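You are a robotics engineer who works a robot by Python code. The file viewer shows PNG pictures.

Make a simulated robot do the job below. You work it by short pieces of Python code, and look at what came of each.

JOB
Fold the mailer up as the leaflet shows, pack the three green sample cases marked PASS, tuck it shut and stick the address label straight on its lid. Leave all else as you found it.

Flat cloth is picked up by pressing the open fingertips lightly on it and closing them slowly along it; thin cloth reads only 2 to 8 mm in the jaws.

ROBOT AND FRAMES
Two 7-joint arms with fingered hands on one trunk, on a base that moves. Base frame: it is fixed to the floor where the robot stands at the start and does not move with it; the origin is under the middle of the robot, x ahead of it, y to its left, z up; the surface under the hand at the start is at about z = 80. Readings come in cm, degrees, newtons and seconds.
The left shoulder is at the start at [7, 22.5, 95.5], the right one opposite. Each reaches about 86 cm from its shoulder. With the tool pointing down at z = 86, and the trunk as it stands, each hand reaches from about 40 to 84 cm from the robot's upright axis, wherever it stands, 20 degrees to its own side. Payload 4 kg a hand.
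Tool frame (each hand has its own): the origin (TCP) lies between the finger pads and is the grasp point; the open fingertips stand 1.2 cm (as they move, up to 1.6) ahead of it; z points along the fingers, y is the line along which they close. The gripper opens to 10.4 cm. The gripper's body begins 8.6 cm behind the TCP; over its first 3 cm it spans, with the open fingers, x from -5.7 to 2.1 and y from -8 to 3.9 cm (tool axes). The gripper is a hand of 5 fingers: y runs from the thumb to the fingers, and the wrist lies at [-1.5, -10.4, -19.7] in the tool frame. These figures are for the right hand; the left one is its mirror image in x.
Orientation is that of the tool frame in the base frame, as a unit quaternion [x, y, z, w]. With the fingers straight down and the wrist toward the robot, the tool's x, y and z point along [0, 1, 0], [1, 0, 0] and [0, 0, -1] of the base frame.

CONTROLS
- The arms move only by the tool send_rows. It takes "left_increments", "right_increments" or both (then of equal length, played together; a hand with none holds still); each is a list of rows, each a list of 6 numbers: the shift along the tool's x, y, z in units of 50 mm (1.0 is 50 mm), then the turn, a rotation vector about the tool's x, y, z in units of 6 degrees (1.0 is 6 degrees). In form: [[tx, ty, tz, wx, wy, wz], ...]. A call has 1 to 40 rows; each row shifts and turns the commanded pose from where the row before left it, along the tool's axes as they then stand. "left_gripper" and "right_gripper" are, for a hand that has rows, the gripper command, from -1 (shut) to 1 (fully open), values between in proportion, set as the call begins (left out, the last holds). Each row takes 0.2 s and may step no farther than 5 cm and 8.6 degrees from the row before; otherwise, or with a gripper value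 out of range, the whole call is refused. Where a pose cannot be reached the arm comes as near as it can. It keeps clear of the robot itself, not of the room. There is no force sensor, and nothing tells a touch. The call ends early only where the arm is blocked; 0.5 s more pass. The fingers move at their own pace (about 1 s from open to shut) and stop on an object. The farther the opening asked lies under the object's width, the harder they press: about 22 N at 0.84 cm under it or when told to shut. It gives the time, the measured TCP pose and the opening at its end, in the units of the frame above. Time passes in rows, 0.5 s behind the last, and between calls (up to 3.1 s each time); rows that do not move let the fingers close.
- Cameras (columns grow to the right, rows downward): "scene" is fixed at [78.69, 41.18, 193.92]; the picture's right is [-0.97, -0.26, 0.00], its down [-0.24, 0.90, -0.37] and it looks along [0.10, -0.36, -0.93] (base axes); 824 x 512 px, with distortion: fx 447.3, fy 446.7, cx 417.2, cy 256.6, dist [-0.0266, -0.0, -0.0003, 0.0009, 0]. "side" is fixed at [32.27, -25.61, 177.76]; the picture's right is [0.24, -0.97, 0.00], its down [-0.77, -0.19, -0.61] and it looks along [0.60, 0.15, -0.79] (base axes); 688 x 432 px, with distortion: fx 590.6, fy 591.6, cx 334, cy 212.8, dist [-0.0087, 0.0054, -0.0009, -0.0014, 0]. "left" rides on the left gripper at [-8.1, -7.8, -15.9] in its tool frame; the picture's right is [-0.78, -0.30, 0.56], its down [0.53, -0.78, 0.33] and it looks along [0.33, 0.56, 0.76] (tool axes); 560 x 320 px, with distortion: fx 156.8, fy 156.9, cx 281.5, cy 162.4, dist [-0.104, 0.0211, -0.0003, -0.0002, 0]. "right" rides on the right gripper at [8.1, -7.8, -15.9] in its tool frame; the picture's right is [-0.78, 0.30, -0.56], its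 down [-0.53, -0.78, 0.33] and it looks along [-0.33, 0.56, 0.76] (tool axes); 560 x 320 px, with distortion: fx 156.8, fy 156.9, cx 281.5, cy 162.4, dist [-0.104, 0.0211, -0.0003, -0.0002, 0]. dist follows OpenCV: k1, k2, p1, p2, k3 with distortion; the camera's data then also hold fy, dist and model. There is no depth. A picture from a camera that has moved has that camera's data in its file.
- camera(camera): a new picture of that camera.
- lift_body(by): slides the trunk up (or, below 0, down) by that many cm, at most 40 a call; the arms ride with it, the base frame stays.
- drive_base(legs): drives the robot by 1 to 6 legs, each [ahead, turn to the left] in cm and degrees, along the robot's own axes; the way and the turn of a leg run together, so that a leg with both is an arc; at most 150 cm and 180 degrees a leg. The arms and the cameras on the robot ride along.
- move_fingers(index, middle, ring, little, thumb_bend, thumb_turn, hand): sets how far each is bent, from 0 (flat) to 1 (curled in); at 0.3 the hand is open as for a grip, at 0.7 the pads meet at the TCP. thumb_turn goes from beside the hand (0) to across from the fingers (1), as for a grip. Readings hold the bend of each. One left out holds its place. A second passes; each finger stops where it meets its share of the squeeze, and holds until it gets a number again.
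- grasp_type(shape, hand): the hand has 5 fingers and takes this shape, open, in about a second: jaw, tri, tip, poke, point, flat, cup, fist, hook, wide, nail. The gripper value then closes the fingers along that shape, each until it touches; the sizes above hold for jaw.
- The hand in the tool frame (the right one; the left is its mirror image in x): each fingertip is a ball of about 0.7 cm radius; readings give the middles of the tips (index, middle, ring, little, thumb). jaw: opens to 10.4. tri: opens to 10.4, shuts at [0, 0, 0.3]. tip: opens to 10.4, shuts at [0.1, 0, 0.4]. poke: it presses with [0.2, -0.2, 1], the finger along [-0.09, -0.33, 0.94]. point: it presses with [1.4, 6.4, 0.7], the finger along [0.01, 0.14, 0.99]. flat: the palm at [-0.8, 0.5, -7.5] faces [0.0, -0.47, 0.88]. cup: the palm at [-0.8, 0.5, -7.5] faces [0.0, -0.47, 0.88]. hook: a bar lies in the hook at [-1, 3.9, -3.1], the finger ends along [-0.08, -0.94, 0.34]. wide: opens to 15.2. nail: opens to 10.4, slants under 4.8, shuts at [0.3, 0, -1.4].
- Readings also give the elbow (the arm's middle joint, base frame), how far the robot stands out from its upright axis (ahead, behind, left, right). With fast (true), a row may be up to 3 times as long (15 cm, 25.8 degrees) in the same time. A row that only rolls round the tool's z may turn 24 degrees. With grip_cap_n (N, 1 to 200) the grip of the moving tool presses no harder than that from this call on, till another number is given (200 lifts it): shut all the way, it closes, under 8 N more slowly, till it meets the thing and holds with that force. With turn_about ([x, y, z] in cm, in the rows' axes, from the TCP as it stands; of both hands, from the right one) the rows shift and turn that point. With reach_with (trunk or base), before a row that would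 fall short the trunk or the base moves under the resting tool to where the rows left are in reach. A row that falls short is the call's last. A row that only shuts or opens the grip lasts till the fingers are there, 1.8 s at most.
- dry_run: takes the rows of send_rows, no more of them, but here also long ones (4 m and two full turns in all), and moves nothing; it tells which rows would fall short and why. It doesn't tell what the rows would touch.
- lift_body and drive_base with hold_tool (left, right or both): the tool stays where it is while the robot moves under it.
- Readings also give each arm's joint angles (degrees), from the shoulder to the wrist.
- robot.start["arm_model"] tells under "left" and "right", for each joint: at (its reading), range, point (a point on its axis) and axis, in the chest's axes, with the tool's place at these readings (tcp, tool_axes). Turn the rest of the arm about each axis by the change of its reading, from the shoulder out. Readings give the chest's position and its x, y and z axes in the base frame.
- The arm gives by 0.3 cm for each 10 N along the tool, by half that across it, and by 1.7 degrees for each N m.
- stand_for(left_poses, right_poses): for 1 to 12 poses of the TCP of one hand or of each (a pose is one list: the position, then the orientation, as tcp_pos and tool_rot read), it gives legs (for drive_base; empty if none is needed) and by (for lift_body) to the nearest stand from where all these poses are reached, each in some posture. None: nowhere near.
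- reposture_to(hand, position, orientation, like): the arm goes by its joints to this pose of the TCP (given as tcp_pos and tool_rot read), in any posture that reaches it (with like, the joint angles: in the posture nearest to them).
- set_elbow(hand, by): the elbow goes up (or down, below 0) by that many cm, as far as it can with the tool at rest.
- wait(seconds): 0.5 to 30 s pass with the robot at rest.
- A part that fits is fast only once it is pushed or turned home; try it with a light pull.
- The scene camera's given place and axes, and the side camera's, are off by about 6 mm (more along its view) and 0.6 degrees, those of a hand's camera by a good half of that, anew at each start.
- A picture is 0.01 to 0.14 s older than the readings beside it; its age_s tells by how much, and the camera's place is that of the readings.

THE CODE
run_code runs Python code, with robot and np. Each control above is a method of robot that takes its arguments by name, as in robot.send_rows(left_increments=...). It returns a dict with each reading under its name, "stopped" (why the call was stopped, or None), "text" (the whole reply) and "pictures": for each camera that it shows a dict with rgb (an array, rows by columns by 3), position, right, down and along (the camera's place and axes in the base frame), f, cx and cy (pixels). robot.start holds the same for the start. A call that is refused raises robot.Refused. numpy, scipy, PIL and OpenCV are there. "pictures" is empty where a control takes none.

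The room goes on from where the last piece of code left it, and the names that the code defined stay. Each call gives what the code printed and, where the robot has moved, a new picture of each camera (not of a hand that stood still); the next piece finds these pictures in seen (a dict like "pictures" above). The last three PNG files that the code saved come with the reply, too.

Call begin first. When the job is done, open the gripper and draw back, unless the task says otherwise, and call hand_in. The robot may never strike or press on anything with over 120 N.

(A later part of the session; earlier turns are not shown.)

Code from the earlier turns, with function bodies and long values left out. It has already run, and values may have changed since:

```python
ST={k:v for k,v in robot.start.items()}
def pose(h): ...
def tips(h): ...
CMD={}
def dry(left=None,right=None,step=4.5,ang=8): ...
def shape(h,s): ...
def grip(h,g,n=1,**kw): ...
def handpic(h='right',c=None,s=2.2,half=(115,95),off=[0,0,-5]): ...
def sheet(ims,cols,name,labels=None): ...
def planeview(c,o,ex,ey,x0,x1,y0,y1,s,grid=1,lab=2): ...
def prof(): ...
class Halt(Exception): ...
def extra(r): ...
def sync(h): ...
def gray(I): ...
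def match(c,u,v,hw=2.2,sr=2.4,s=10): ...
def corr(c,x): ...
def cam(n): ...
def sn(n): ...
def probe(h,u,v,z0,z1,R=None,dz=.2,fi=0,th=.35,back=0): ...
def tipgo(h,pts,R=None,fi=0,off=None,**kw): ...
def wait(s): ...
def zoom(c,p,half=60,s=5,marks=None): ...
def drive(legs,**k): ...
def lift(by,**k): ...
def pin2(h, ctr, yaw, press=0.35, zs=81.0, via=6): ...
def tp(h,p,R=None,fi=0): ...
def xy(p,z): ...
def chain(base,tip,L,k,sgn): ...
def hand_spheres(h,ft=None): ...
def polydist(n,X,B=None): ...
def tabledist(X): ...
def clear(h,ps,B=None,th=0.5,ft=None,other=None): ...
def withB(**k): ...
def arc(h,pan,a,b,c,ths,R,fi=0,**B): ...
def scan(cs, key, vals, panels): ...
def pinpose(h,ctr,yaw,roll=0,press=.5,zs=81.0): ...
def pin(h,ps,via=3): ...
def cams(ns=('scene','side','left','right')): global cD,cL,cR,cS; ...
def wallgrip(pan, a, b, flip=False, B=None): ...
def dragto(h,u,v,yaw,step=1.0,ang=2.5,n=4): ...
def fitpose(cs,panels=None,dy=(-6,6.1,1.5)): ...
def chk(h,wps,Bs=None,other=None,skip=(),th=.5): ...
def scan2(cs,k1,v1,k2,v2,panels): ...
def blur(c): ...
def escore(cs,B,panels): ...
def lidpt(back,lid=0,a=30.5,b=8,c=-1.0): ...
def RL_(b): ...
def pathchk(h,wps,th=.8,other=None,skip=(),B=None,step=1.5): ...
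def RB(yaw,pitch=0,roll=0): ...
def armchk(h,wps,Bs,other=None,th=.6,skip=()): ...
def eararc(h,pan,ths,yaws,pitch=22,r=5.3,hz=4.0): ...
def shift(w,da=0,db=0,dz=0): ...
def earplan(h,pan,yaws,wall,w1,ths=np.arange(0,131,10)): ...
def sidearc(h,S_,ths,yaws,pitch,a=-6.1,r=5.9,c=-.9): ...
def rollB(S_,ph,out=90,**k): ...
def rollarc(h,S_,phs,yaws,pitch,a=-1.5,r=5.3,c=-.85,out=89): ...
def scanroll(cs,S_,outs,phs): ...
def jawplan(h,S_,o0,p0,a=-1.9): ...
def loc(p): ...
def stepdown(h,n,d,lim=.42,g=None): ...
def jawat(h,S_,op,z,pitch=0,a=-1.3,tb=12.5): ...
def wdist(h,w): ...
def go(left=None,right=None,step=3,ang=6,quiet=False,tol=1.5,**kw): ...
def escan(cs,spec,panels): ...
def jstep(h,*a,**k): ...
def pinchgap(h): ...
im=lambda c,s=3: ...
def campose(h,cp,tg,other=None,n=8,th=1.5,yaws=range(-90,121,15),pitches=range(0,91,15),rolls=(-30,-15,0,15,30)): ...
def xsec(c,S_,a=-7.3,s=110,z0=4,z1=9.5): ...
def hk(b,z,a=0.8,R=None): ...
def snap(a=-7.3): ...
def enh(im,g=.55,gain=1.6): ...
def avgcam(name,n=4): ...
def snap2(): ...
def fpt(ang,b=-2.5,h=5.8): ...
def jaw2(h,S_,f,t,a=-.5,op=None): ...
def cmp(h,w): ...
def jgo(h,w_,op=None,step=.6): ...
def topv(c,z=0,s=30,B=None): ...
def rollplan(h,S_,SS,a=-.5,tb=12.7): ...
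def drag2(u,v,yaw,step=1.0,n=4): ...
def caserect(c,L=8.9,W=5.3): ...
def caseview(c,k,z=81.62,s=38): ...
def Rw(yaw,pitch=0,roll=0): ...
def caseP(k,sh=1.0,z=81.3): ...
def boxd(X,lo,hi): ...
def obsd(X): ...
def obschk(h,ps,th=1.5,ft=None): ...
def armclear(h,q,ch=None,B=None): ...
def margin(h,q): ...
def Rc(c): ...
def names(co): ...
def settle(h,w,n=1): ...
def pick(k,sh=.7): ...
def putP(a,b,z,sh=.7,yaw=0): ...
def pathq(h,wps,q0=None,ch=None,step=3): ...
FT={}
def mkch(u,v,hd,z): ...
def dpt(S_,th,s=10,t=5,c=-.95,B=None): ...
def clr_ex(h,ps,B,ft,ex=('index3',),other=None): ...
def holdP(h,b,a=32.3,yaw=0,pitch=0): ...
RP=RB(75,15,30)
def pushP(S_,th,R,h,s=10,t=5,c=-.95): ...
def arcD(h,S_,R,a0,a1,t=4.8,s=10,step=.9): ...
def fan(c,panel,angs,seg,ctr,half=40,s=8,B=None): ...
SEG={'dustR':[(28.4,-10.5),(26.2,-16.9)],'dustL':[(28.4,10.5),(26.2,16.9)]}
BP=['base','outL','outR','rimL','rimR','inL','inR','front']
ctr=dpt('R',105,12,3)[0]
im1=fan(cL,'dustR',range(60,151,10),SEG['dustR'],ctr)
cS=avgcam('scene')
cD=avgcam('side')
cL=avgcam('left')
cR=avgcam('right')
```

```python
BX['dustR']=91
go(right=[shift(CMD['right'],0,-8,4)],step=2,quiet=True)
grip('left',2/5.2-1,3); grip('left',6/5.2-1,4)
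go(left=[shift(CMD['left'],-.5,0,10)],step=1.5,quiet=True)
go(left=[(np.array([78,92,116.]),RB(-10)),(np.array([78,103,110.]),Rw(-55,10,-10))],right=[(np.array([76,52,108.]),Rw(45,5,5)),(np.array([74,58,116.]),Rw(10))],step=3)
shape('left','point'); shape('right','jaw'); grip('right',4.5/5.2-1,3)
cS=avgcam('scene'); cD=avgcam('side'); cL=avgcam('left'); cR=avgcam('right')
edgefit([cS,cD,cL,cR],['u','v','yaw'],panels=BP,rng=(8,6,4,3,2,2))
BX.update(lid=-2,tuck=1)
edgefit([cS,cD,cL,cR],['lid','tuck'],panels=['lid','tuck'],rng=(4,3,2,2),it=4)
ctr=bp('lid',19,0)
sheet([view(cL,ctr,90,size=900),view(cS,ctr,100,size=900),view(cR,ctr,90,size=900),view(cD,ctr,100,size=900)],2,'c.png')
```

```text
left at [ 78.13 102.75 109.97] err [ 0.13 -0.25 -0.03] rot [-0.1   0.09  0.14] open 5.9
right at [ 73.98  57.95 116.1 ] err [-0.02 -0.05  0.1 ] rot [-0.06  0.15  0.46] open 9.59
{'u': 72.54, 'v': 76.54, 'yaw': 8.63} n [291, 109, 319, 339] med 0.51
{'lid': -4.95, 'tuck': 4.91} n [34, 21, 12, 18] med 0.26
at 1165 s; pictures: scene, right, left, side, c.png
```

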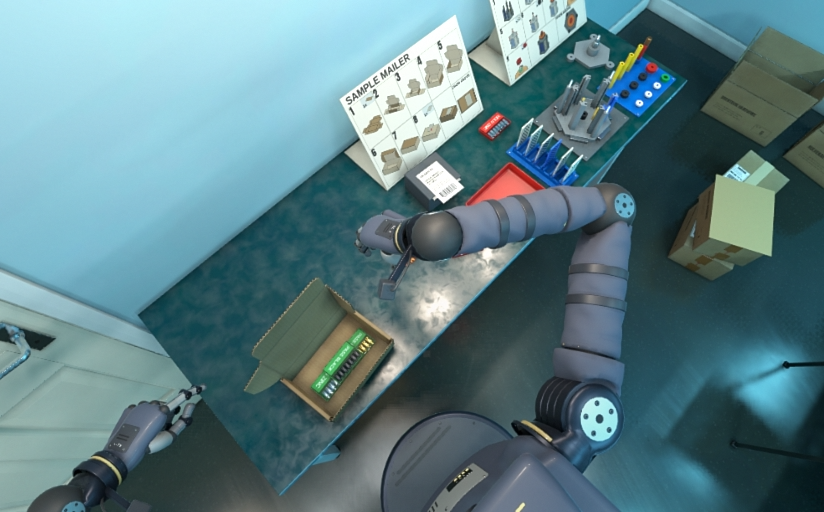

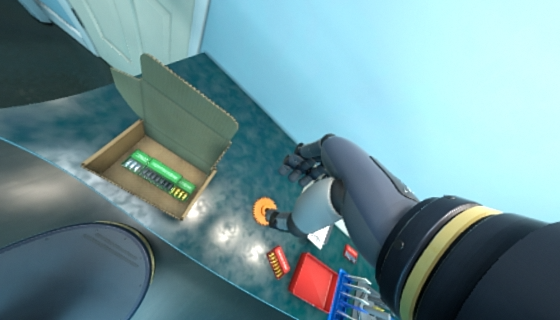

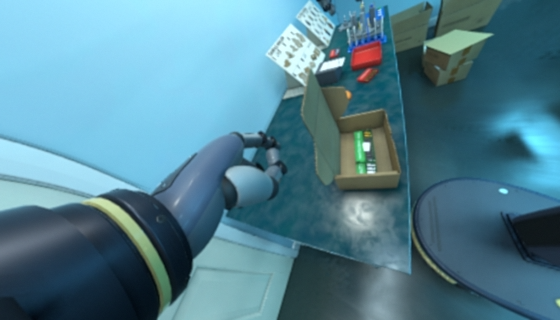

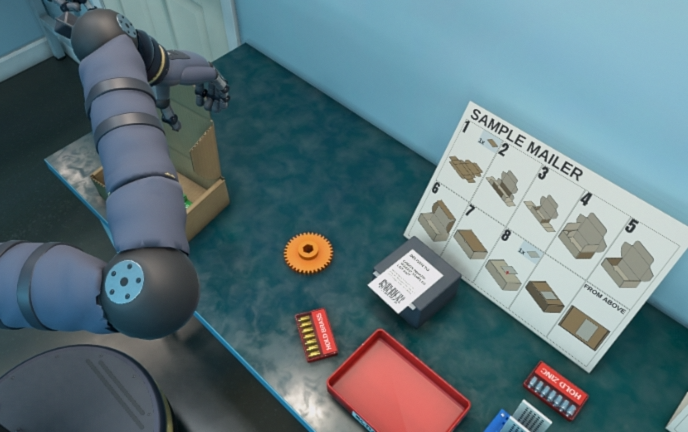

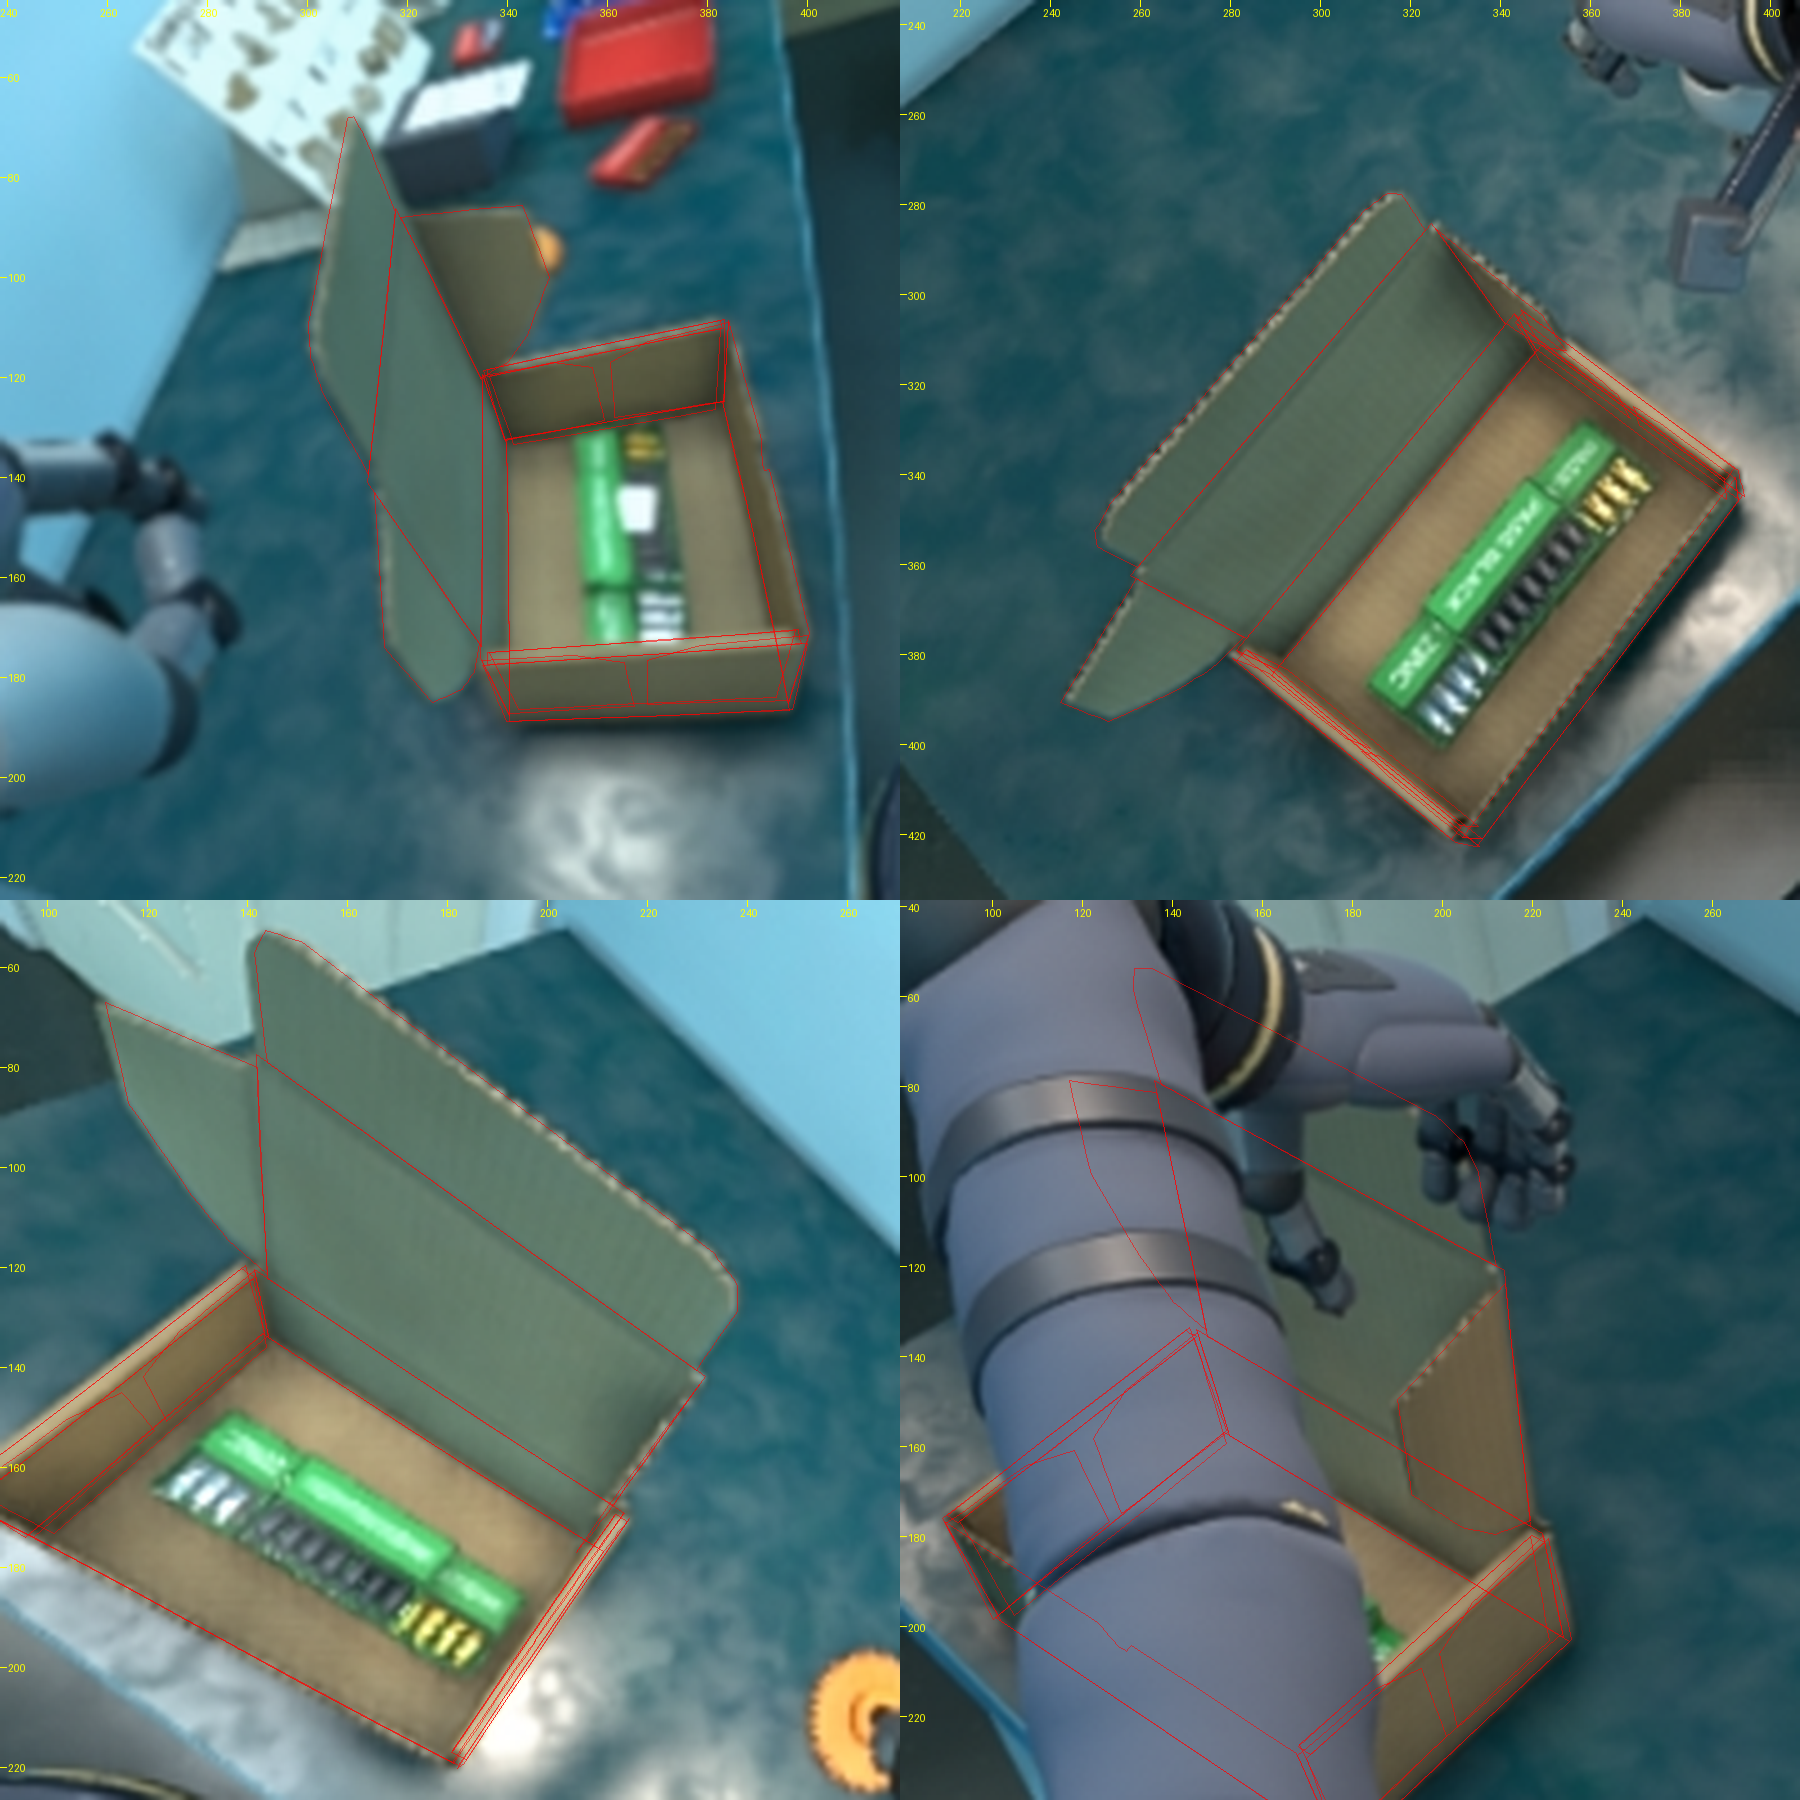

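```python
hp=holdP('right',3,a=31.6)
W=[shift(hp,0,-6,11),shift(hp,0,0,10),shift(hp,0,0,4.5)]
pathchk('right',W,th=1.5,other=pose('left'))
go(right=W,step=2.5,quiet=True); go(right=[hp],step=1); settle('right',hp)
grip('right',1.5/5.2-1,3); grip('right',-1,4,grip_cap_n=200); print(ST['right_opening'],ST['right_fingertips'])
RPL=RB(-75,15,-30)
w0=pushP('L',-22,RPL,'left')
W=[(w0[0]+[0,5,8],RPL),shift(w0,0,3,0),w0]
pathchk('left',W,th=1.5,other=pose('right'))
dry(left=W)
go(left=W,step=2); print(loc(tips('left')[0]),ST['left_joint angles'],ST['left_fingertips'])
CS=cams(); ctr=bp('lid',24,8)
sheet([view(cR,ctr,90,size=650),view(cL,ctr,90,size=650),view(cS,ctr,90,size=650)],3,'c.png')
```

```text
right 22 {}
right at [ 81.67  80.94 104.48] err [ 0.08 -0.    0.1 ] rot [-0.01  0.51  0.34] open 4.5
0.0 [[0.87, 0.26, 0.43], [-1.17, 0.44, 0.3], [-2.77, 0.25, 0.1], [-4.28, 0.34, -1.26], [-0.05, -0.86, 0.23]]
left 14 {}
every row is in reach
left fingertips at the last pose, as now bent (base frame): [[117.2, 39.4, 97.1], [122.9, 46.4, 99.0], [124.5, 46.4, 98.6], [125.8, 46.2, 98.4], [118.7, 42.8, 98.7]]
left at [80.62 98.47 94.77] err [ 0.07 -0.18 -0.07] rot [-0.12 -0.05  0.15] open 9.62
[11.65 14.6  16.73] [61.0, 43.6, -60.9, 62.7, 127.3, -79.7, -52.6] [[-1.36, 6.16, 0.0], [0.99, -0.69, -5.66], [2.48, -1.08, -6.34], [3.74, -0.97, -6.68], [-1.75, 3.04, -2.66]]
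at 1177 s; pictures: scene, right, left, side, c.png
```

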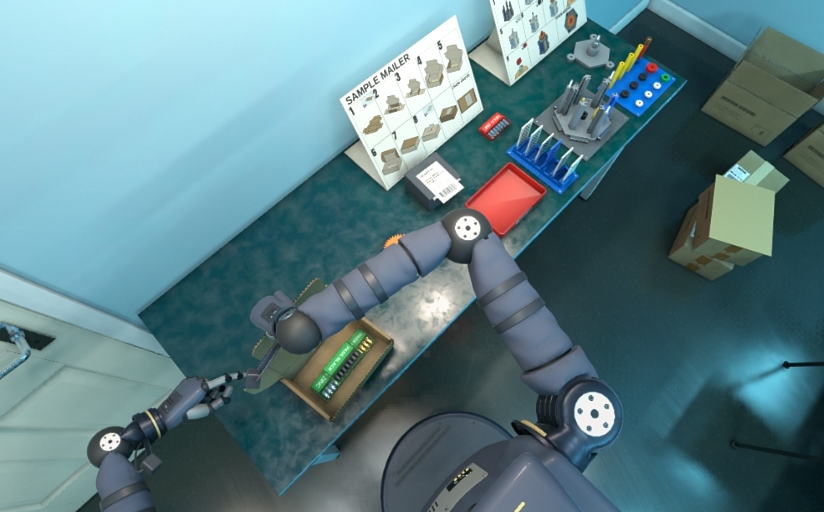

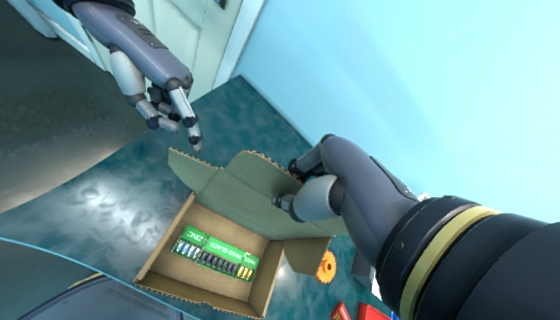

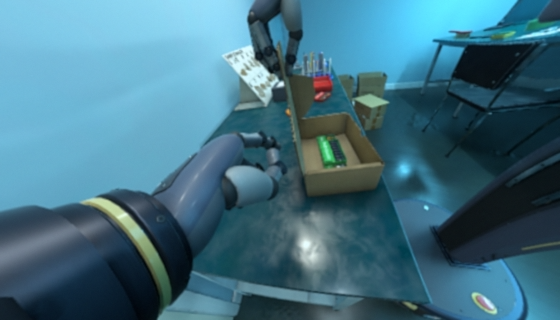

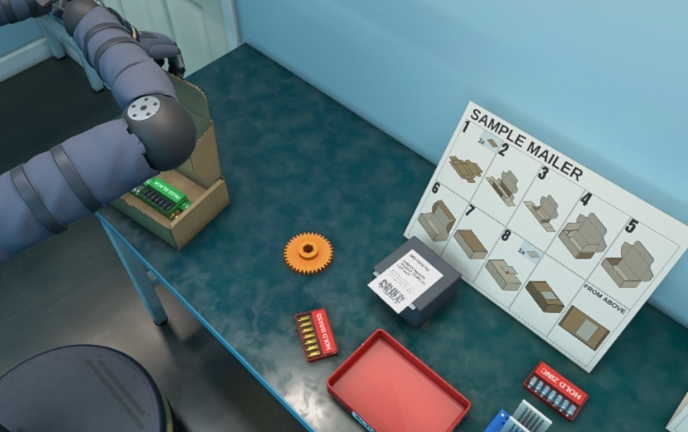

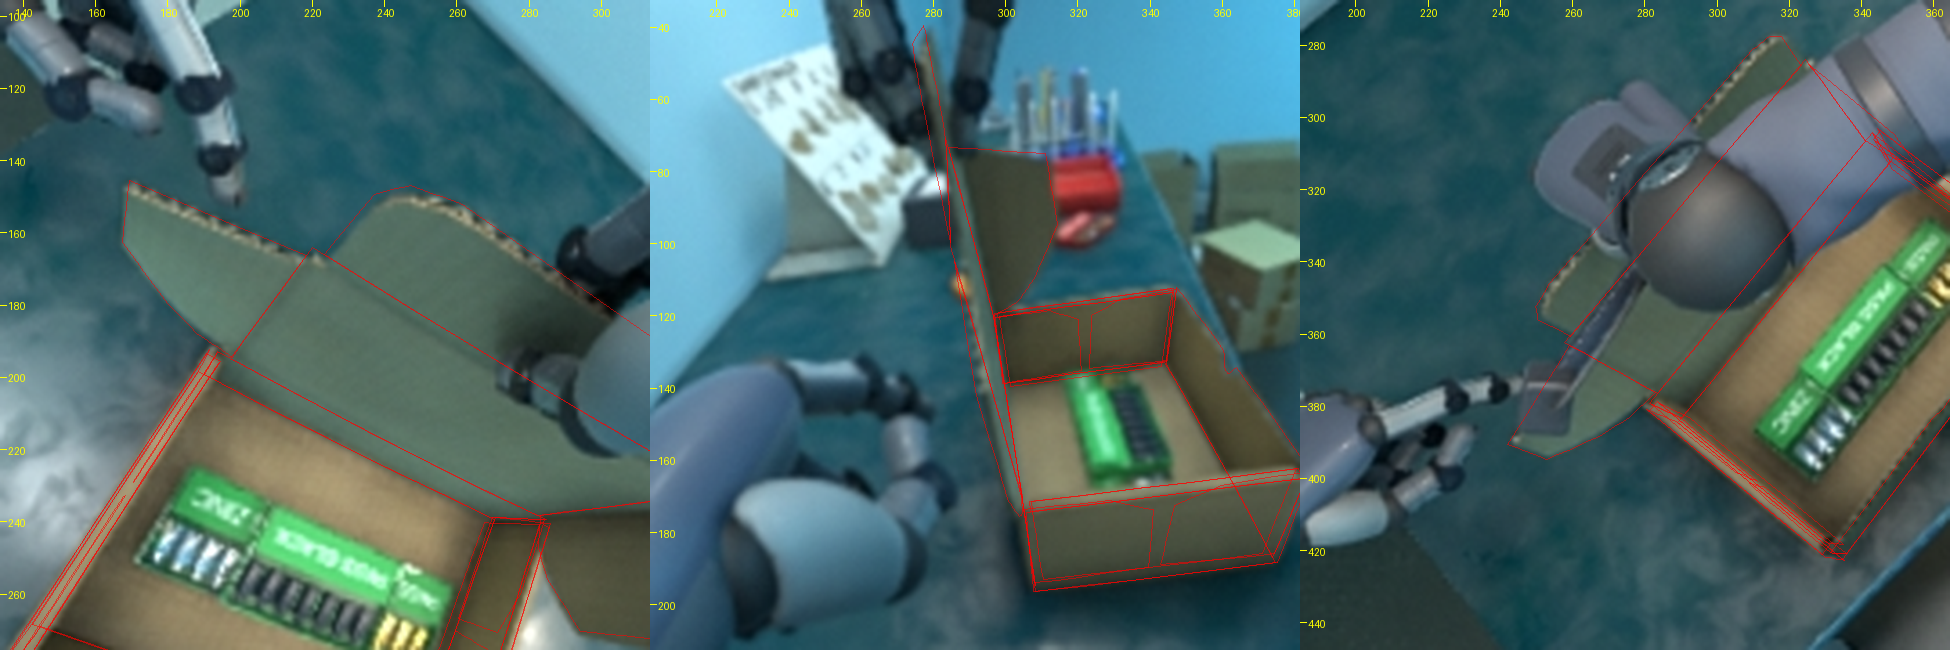

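```python
arcD('left','L',RPL,-22,70,s=10.3)
arcD('left','L',RPL,70,134,s=10.3)
cR=cam('right'); ctr=dpt('L',105,12,3)[0]; im1=fan(cR,'dustL',range(60,151,10),SEG['dustL'],ctr)
arcD('left','L',RPL,134,66,s=10.3,step=1.5)
BX['dustL']=85
cS=avgcam('scene'); cD=avgcam('side'); cL=avgcam('left'); cR=avgcam('right')
edgefit([cS,cD,cL,cR],['u','v','yaw'],panels=BP,rng=(8,6,4,3,2,2))
edgefit([cS,cD,cL,cR],['lid','tuck'],panels=['lid','tuck'],rng=(4,3,2,2),it=4)
sheet([im1,fan(cR,'dustL',range(60,151,10),SEG['dustL'],ctr),fan(cS,'dustL',range(60,151,10),SEG['dustL'],ctr),view(cR,ctr,90,size=640),view(cL,ctr,90,size=640),view(cS,ctr,90,size=640)],3,'c.png')
```

```text
left tip [ 4.74 12.88 17.94] err [ 0.06 -0.12 -0.1 ]
left tip [ 4.83  7.63 17.98] err [ 0.04 -0.22  0.05]
left tip [ 4.96 13.08 17.82] err [-0.09 -0.16  0.01]
{'u': 71.72, 'v': 76.72, 'yaw': 5.42} n [275, 144, 258, 344] med 0.51
{'lid': -6.69, 'tuck': 3.1} n [18, 28, 11, 36] med 0.5
at 1183 s; pictures: scene, left, side, c.png
```

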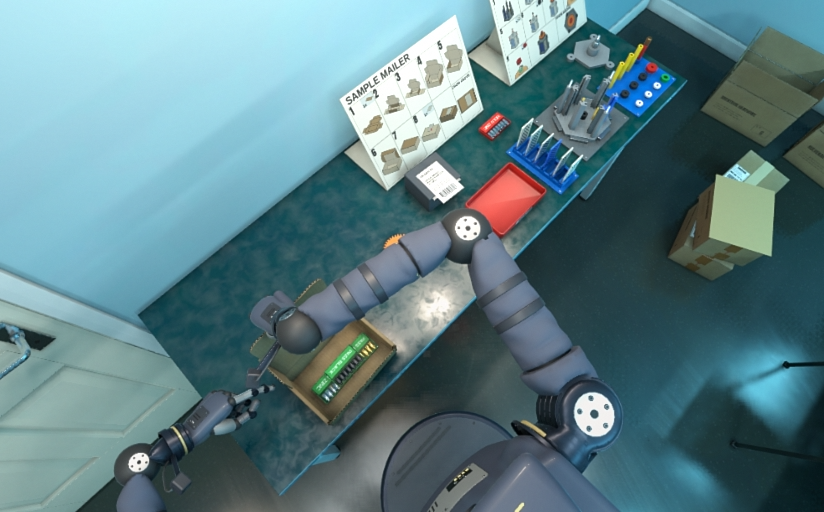

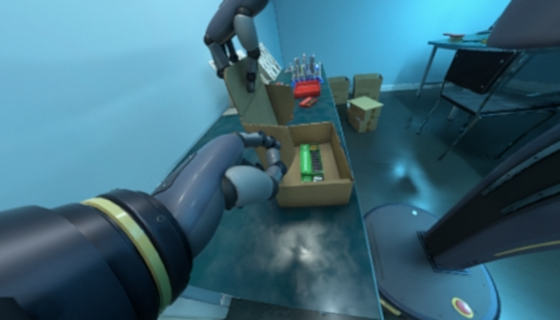

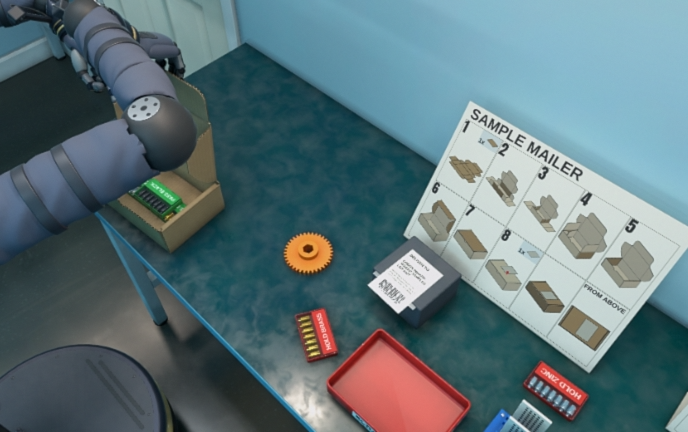

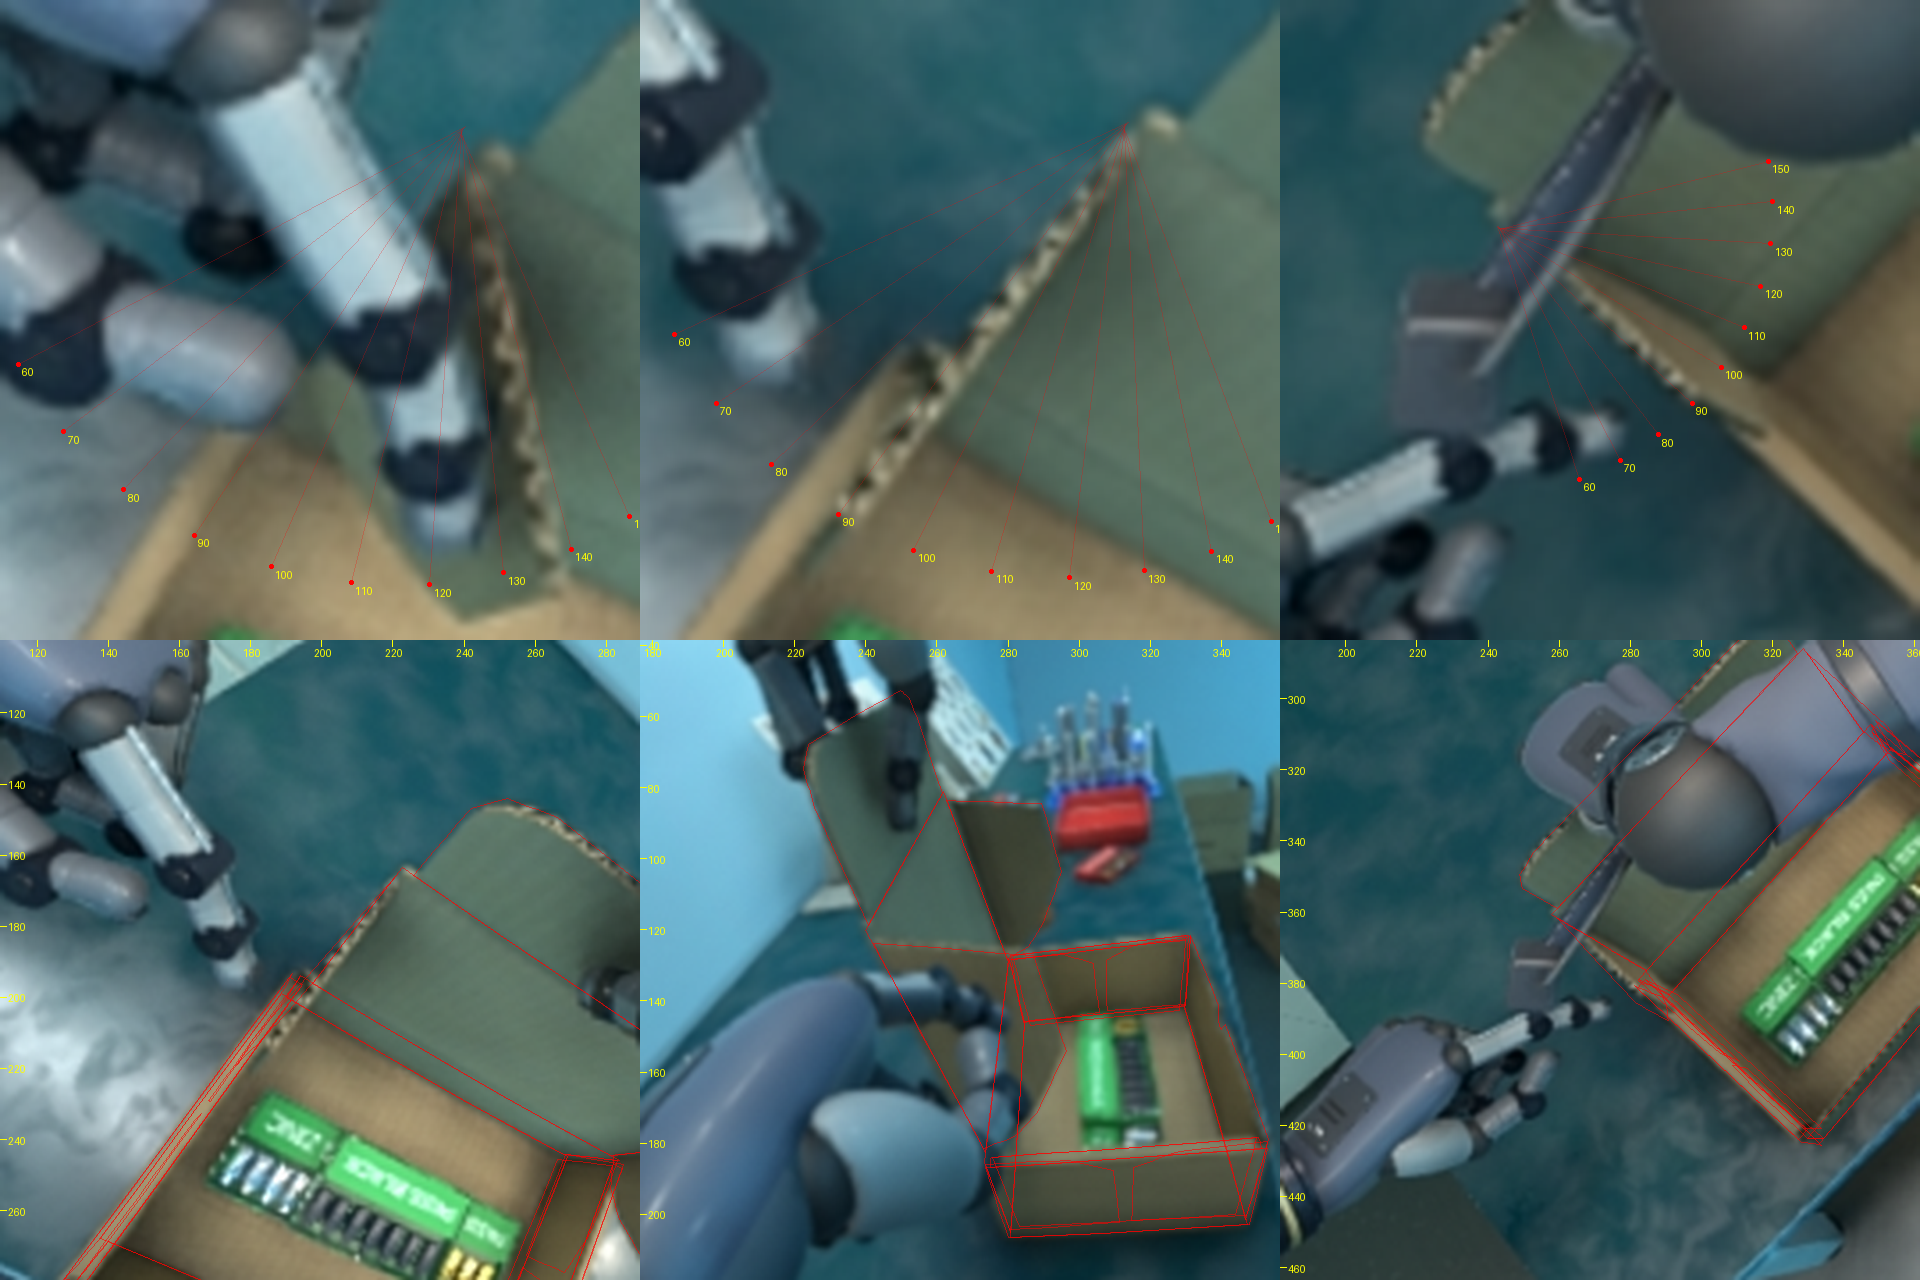

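```python
BX['dustL']=90
go(left=[shift(CMD['left'],1,7,2)],step=2,quiet=True)
grip('right',2/5.2-1,2); grip('right',3.5/5.2-1,2)
cS=avgcam('scene'); cD=avgcam('side'); cL=avgcam('left'); cR=avgcam('right')
edgefit([cS,cD,cL,cR],['u','v','yaw'],panels=BP,rng=(4,3,2,2),it=4)
edgefit([cS,cD,cL,cR],['lid','tuck'],panels=['lid','tuck'],rng=(4,3,2,2),it=4)
def tuckP(lam,th,d=5.1,b=0.5,lead=0,B=None):
    Bq=dict(B or BX); Bq.update(lid=lam,tuck=th); al=Bq['back']-90+lam+th
    R=RB(0,al+lead); return (bp('tuck',29.05+d,b,-.12,Bq)-R@np.array([0,0,.3]),R),Bq
w0,_=tuckP(BX['lid'],BX['tuck'])
go(right=[w0],step=1); settle('right',w0)
path=[(BX['lid']+(-14-BX['lid'])*min(1,(t-3)/60),t) for t in np.arange(13,105,10)]
W=[tuckP(l,t)[0] for l,t in path]
for (l,t),w in list(zip(path,W))[::3]: print(round(l),t,w[0],{k:v for k,v in clear('right',w,withB(lid=l,tuck=t),th=1.5,ft=FT['jawshut'],other=pose('left')).items() if k[1]!='tuck'})
dry(right=W); print(pathq('right',W)[::2])
ctr=bp('lid',24,0)
sheet([view(cR,ctr,90,size=640),view(cL,ctr,90,size=640),view(cS,ctr,90,size=640)],3,'c.png')
```

```text
{'u': 71.8, 'v': 76.82, 'yaw': 5.53} n [281, 151, 242, 350] med 0.5
{'lid': -5.61, 'tuck': 2.98} n [16, 28, 7, 35] med 0.5
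right at [ 81.69  78.23 107.36] err [-0.13 -0.06  0.17] rot [0.27 0.27 0.54] open 3.3
-7 13 [ 81.37  78.24 107.16] {}
-11 43 [ 80.09  78.12 106.31] {}
-14 73 [ 78.89  78.01 104.43] {}
-14 103 [ 77.97  77.92 101.79] {}
every row is in reach
right fingertips at the last pose, as now bent (base frame): [[107.0, 28.8, 104.3], [106.3, 27.3, 104.3], [105.3, 26.0, 104.4], [103.5, 25.0, 104.7], [106.4, 28.4, 99.4]]
[(45, np.float64(0.0), (6, 37), ('tuck', 16.3)), (42, np.float64(0.0), (6, 36), ('tuck', 16.8)), (39, np.float64(0.0), (4, 31), ('tuck', 17.2)), (36, np.float64(0.0), (4, 26), ('tuck', 17.7)), (35, np.float64(0.0), (4, 22), ('table', 11.8)), (34, np.float64(0.0), (4, 20), ('table', 11.1)), (34, np.float64(0.0), (4, 21), ('table', 12.0)), (35, np.float64(0.0), (4, 24), ('front', 12.2)), (38, np.float64(0.0), (4, 29), ('front', 9.3)), (41, np.float64(0.0), (4, 37), ('front', 5.1))]
at 1189 s; pictures: scene, right, left, side, c.png
```

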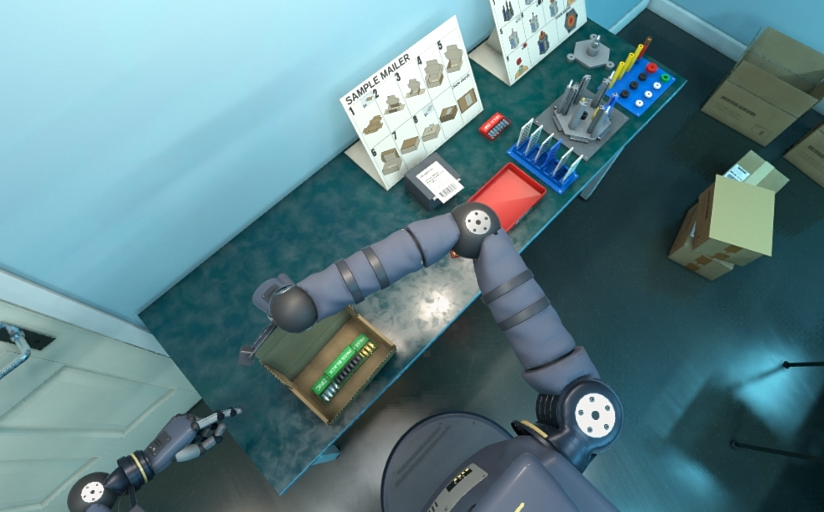

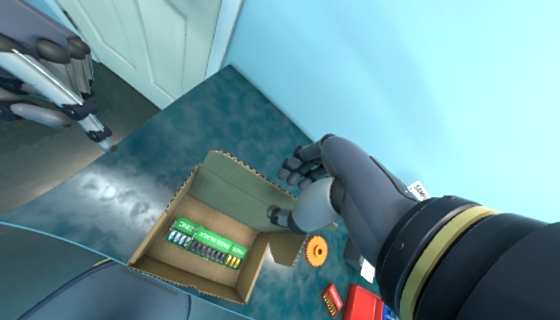

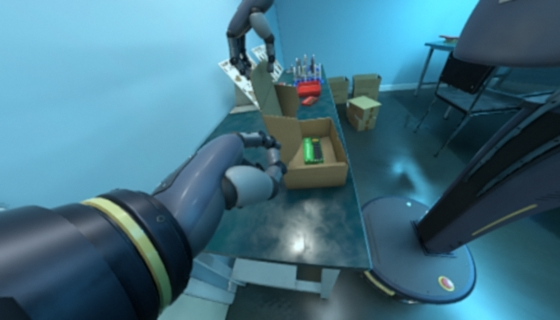

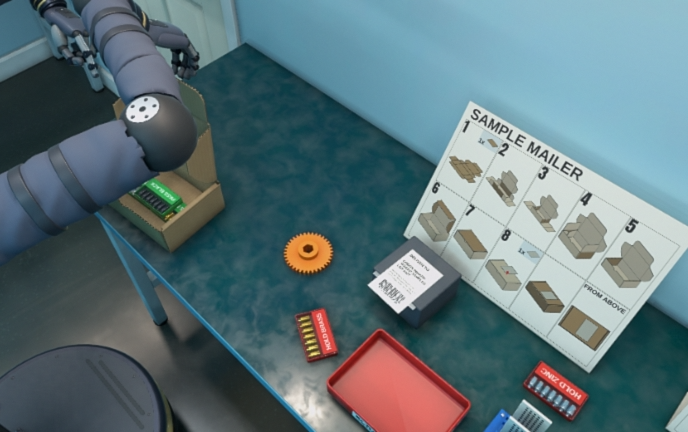

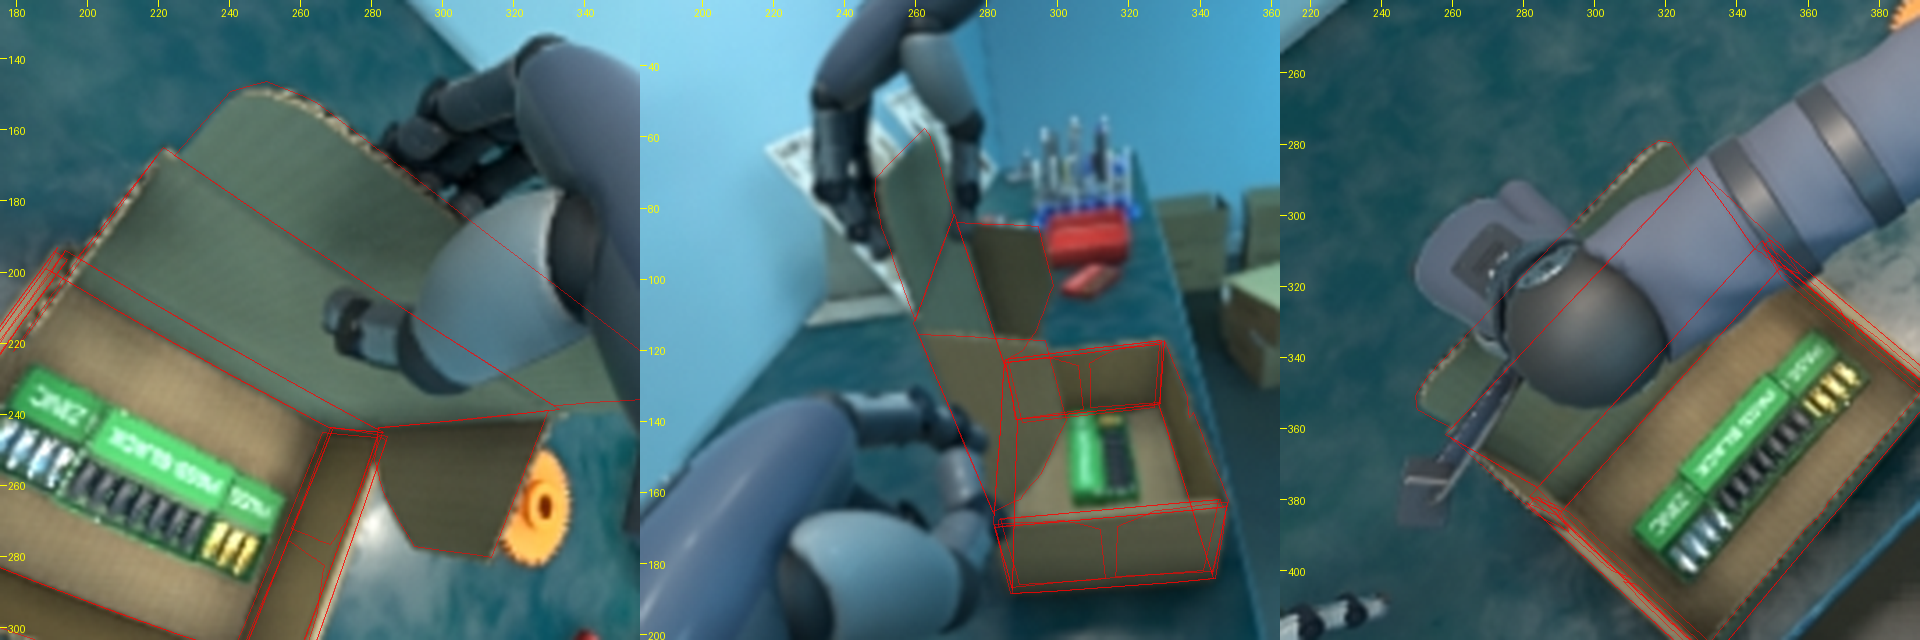

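```python
grip('right',1.5/5.2-1,2); grip('right',-1,4); print(ST['right_opening'],ST['right_fingertips'])
go(right=[tuckP(-6.5,7,lead=10)[0]],step=.5,ang=4,quiet=True)
go(right=[tuckP(l,t,lead=8)[0] for l,t in path[:4]],step=.6,ang=4)
CS=cams(); Bq=withB(lid=path[3][0],tuck=path[3][1]); ctr=bp('lid',24,0); print(ST['right_fingertips'])
sheet([view(cR,ctr,90,size=640,B=Bq),view(cL,ctr,90,size=640,B=Bq),view(cD,ctr,90,size=640,B=Bq)],3,'c.png')
```

```text
0.0 [[0.23, 0.31, 0.31], [-1.1, 0.48, 0.26], [-2.83, 0.4, 0.0], [-4.29, 0.41, -1.23], [-0.14, -0.82, 0.34]]
right at [ 79.79  78.03 106.93] err [-0.26 -0.09  0.64] rot [-0.14 -0.03  0.7 ] open 0.0
[[0.49, 0.57, 0.41], [-1.1, 0.48, 0.26], [-2.83, 0.42, -0.1], [-4.35, 0.57, -1.15], [-0.05, -0.62, 0.13]]
at 1196 s; pictures: scene, right, side, c.png
```

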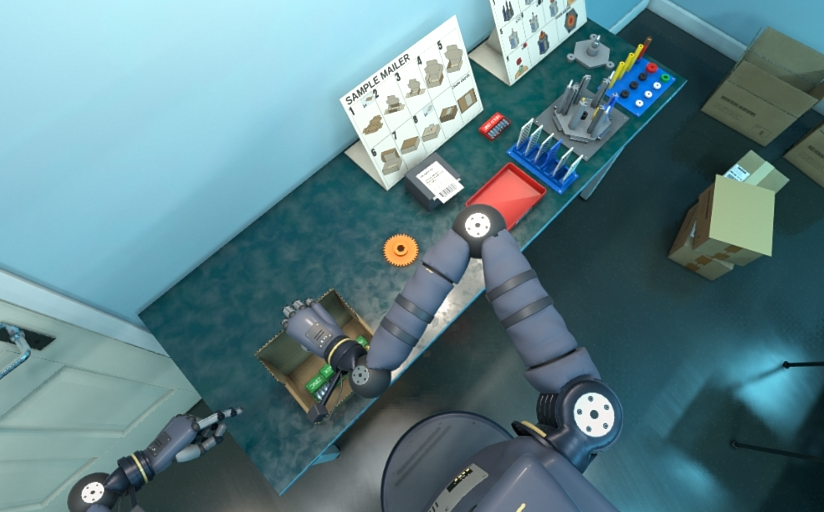

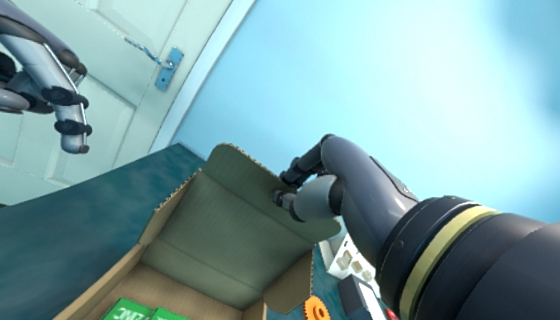

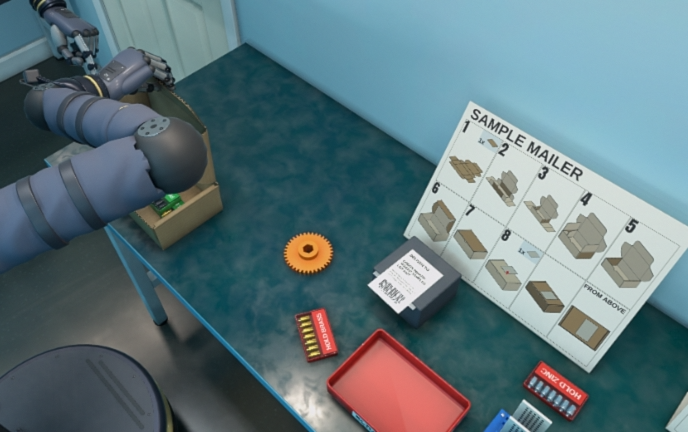

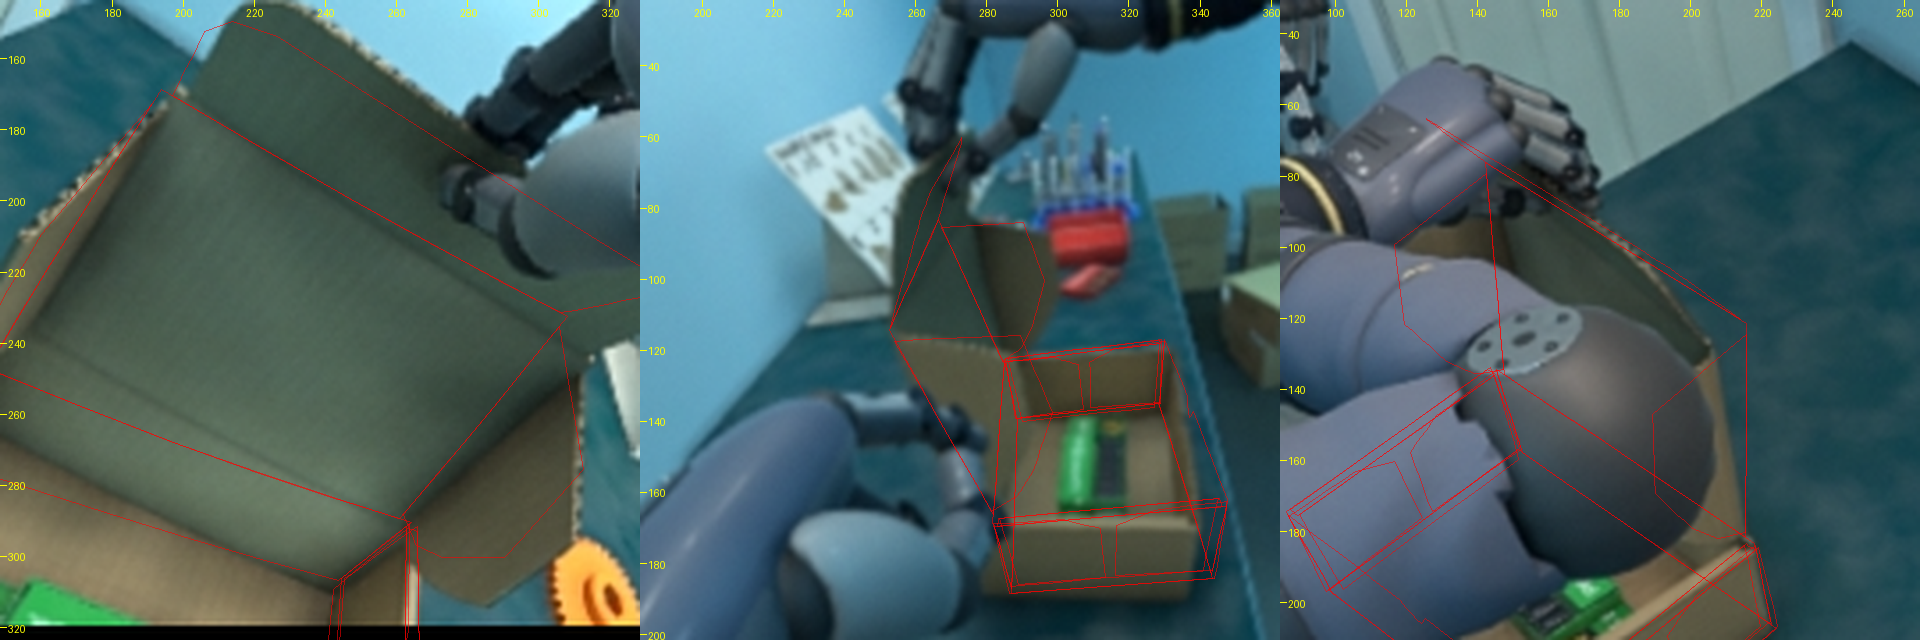

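```python
cS=avgcam('scene'); cD=avgcam('side'); cL=avgcam('left'); cR=avgcam('right')
old=dict(BX); BX.update(u=72.8,v=77.8,yaw=-1,lid=-2,tuck=15)
edgefit([cS,cD,cL,cR],['u','v','yaw'],panels=BP,rng=(8,6,4,3,2,2))
ctr=bp('lid',18,0)
sheet([view(cR,ctr,130,size=900),view(cL,ctr,90,size=900),view(cS,ctr,90,size=900),view(cD,ctr,90,size=900)],2,'c.png')
print(loc(tips('right')[4]),loc(tips('right')[0]))
```

```text
{'u': 72.34, 'v': 77.72, 'yaw': -1.42} n [169, 136, 323, 97] med 0.5
[ 7.04  0.39 26.15] [ 8.07  1.08 26.65]
at 1196 s; pictures: c.png
```

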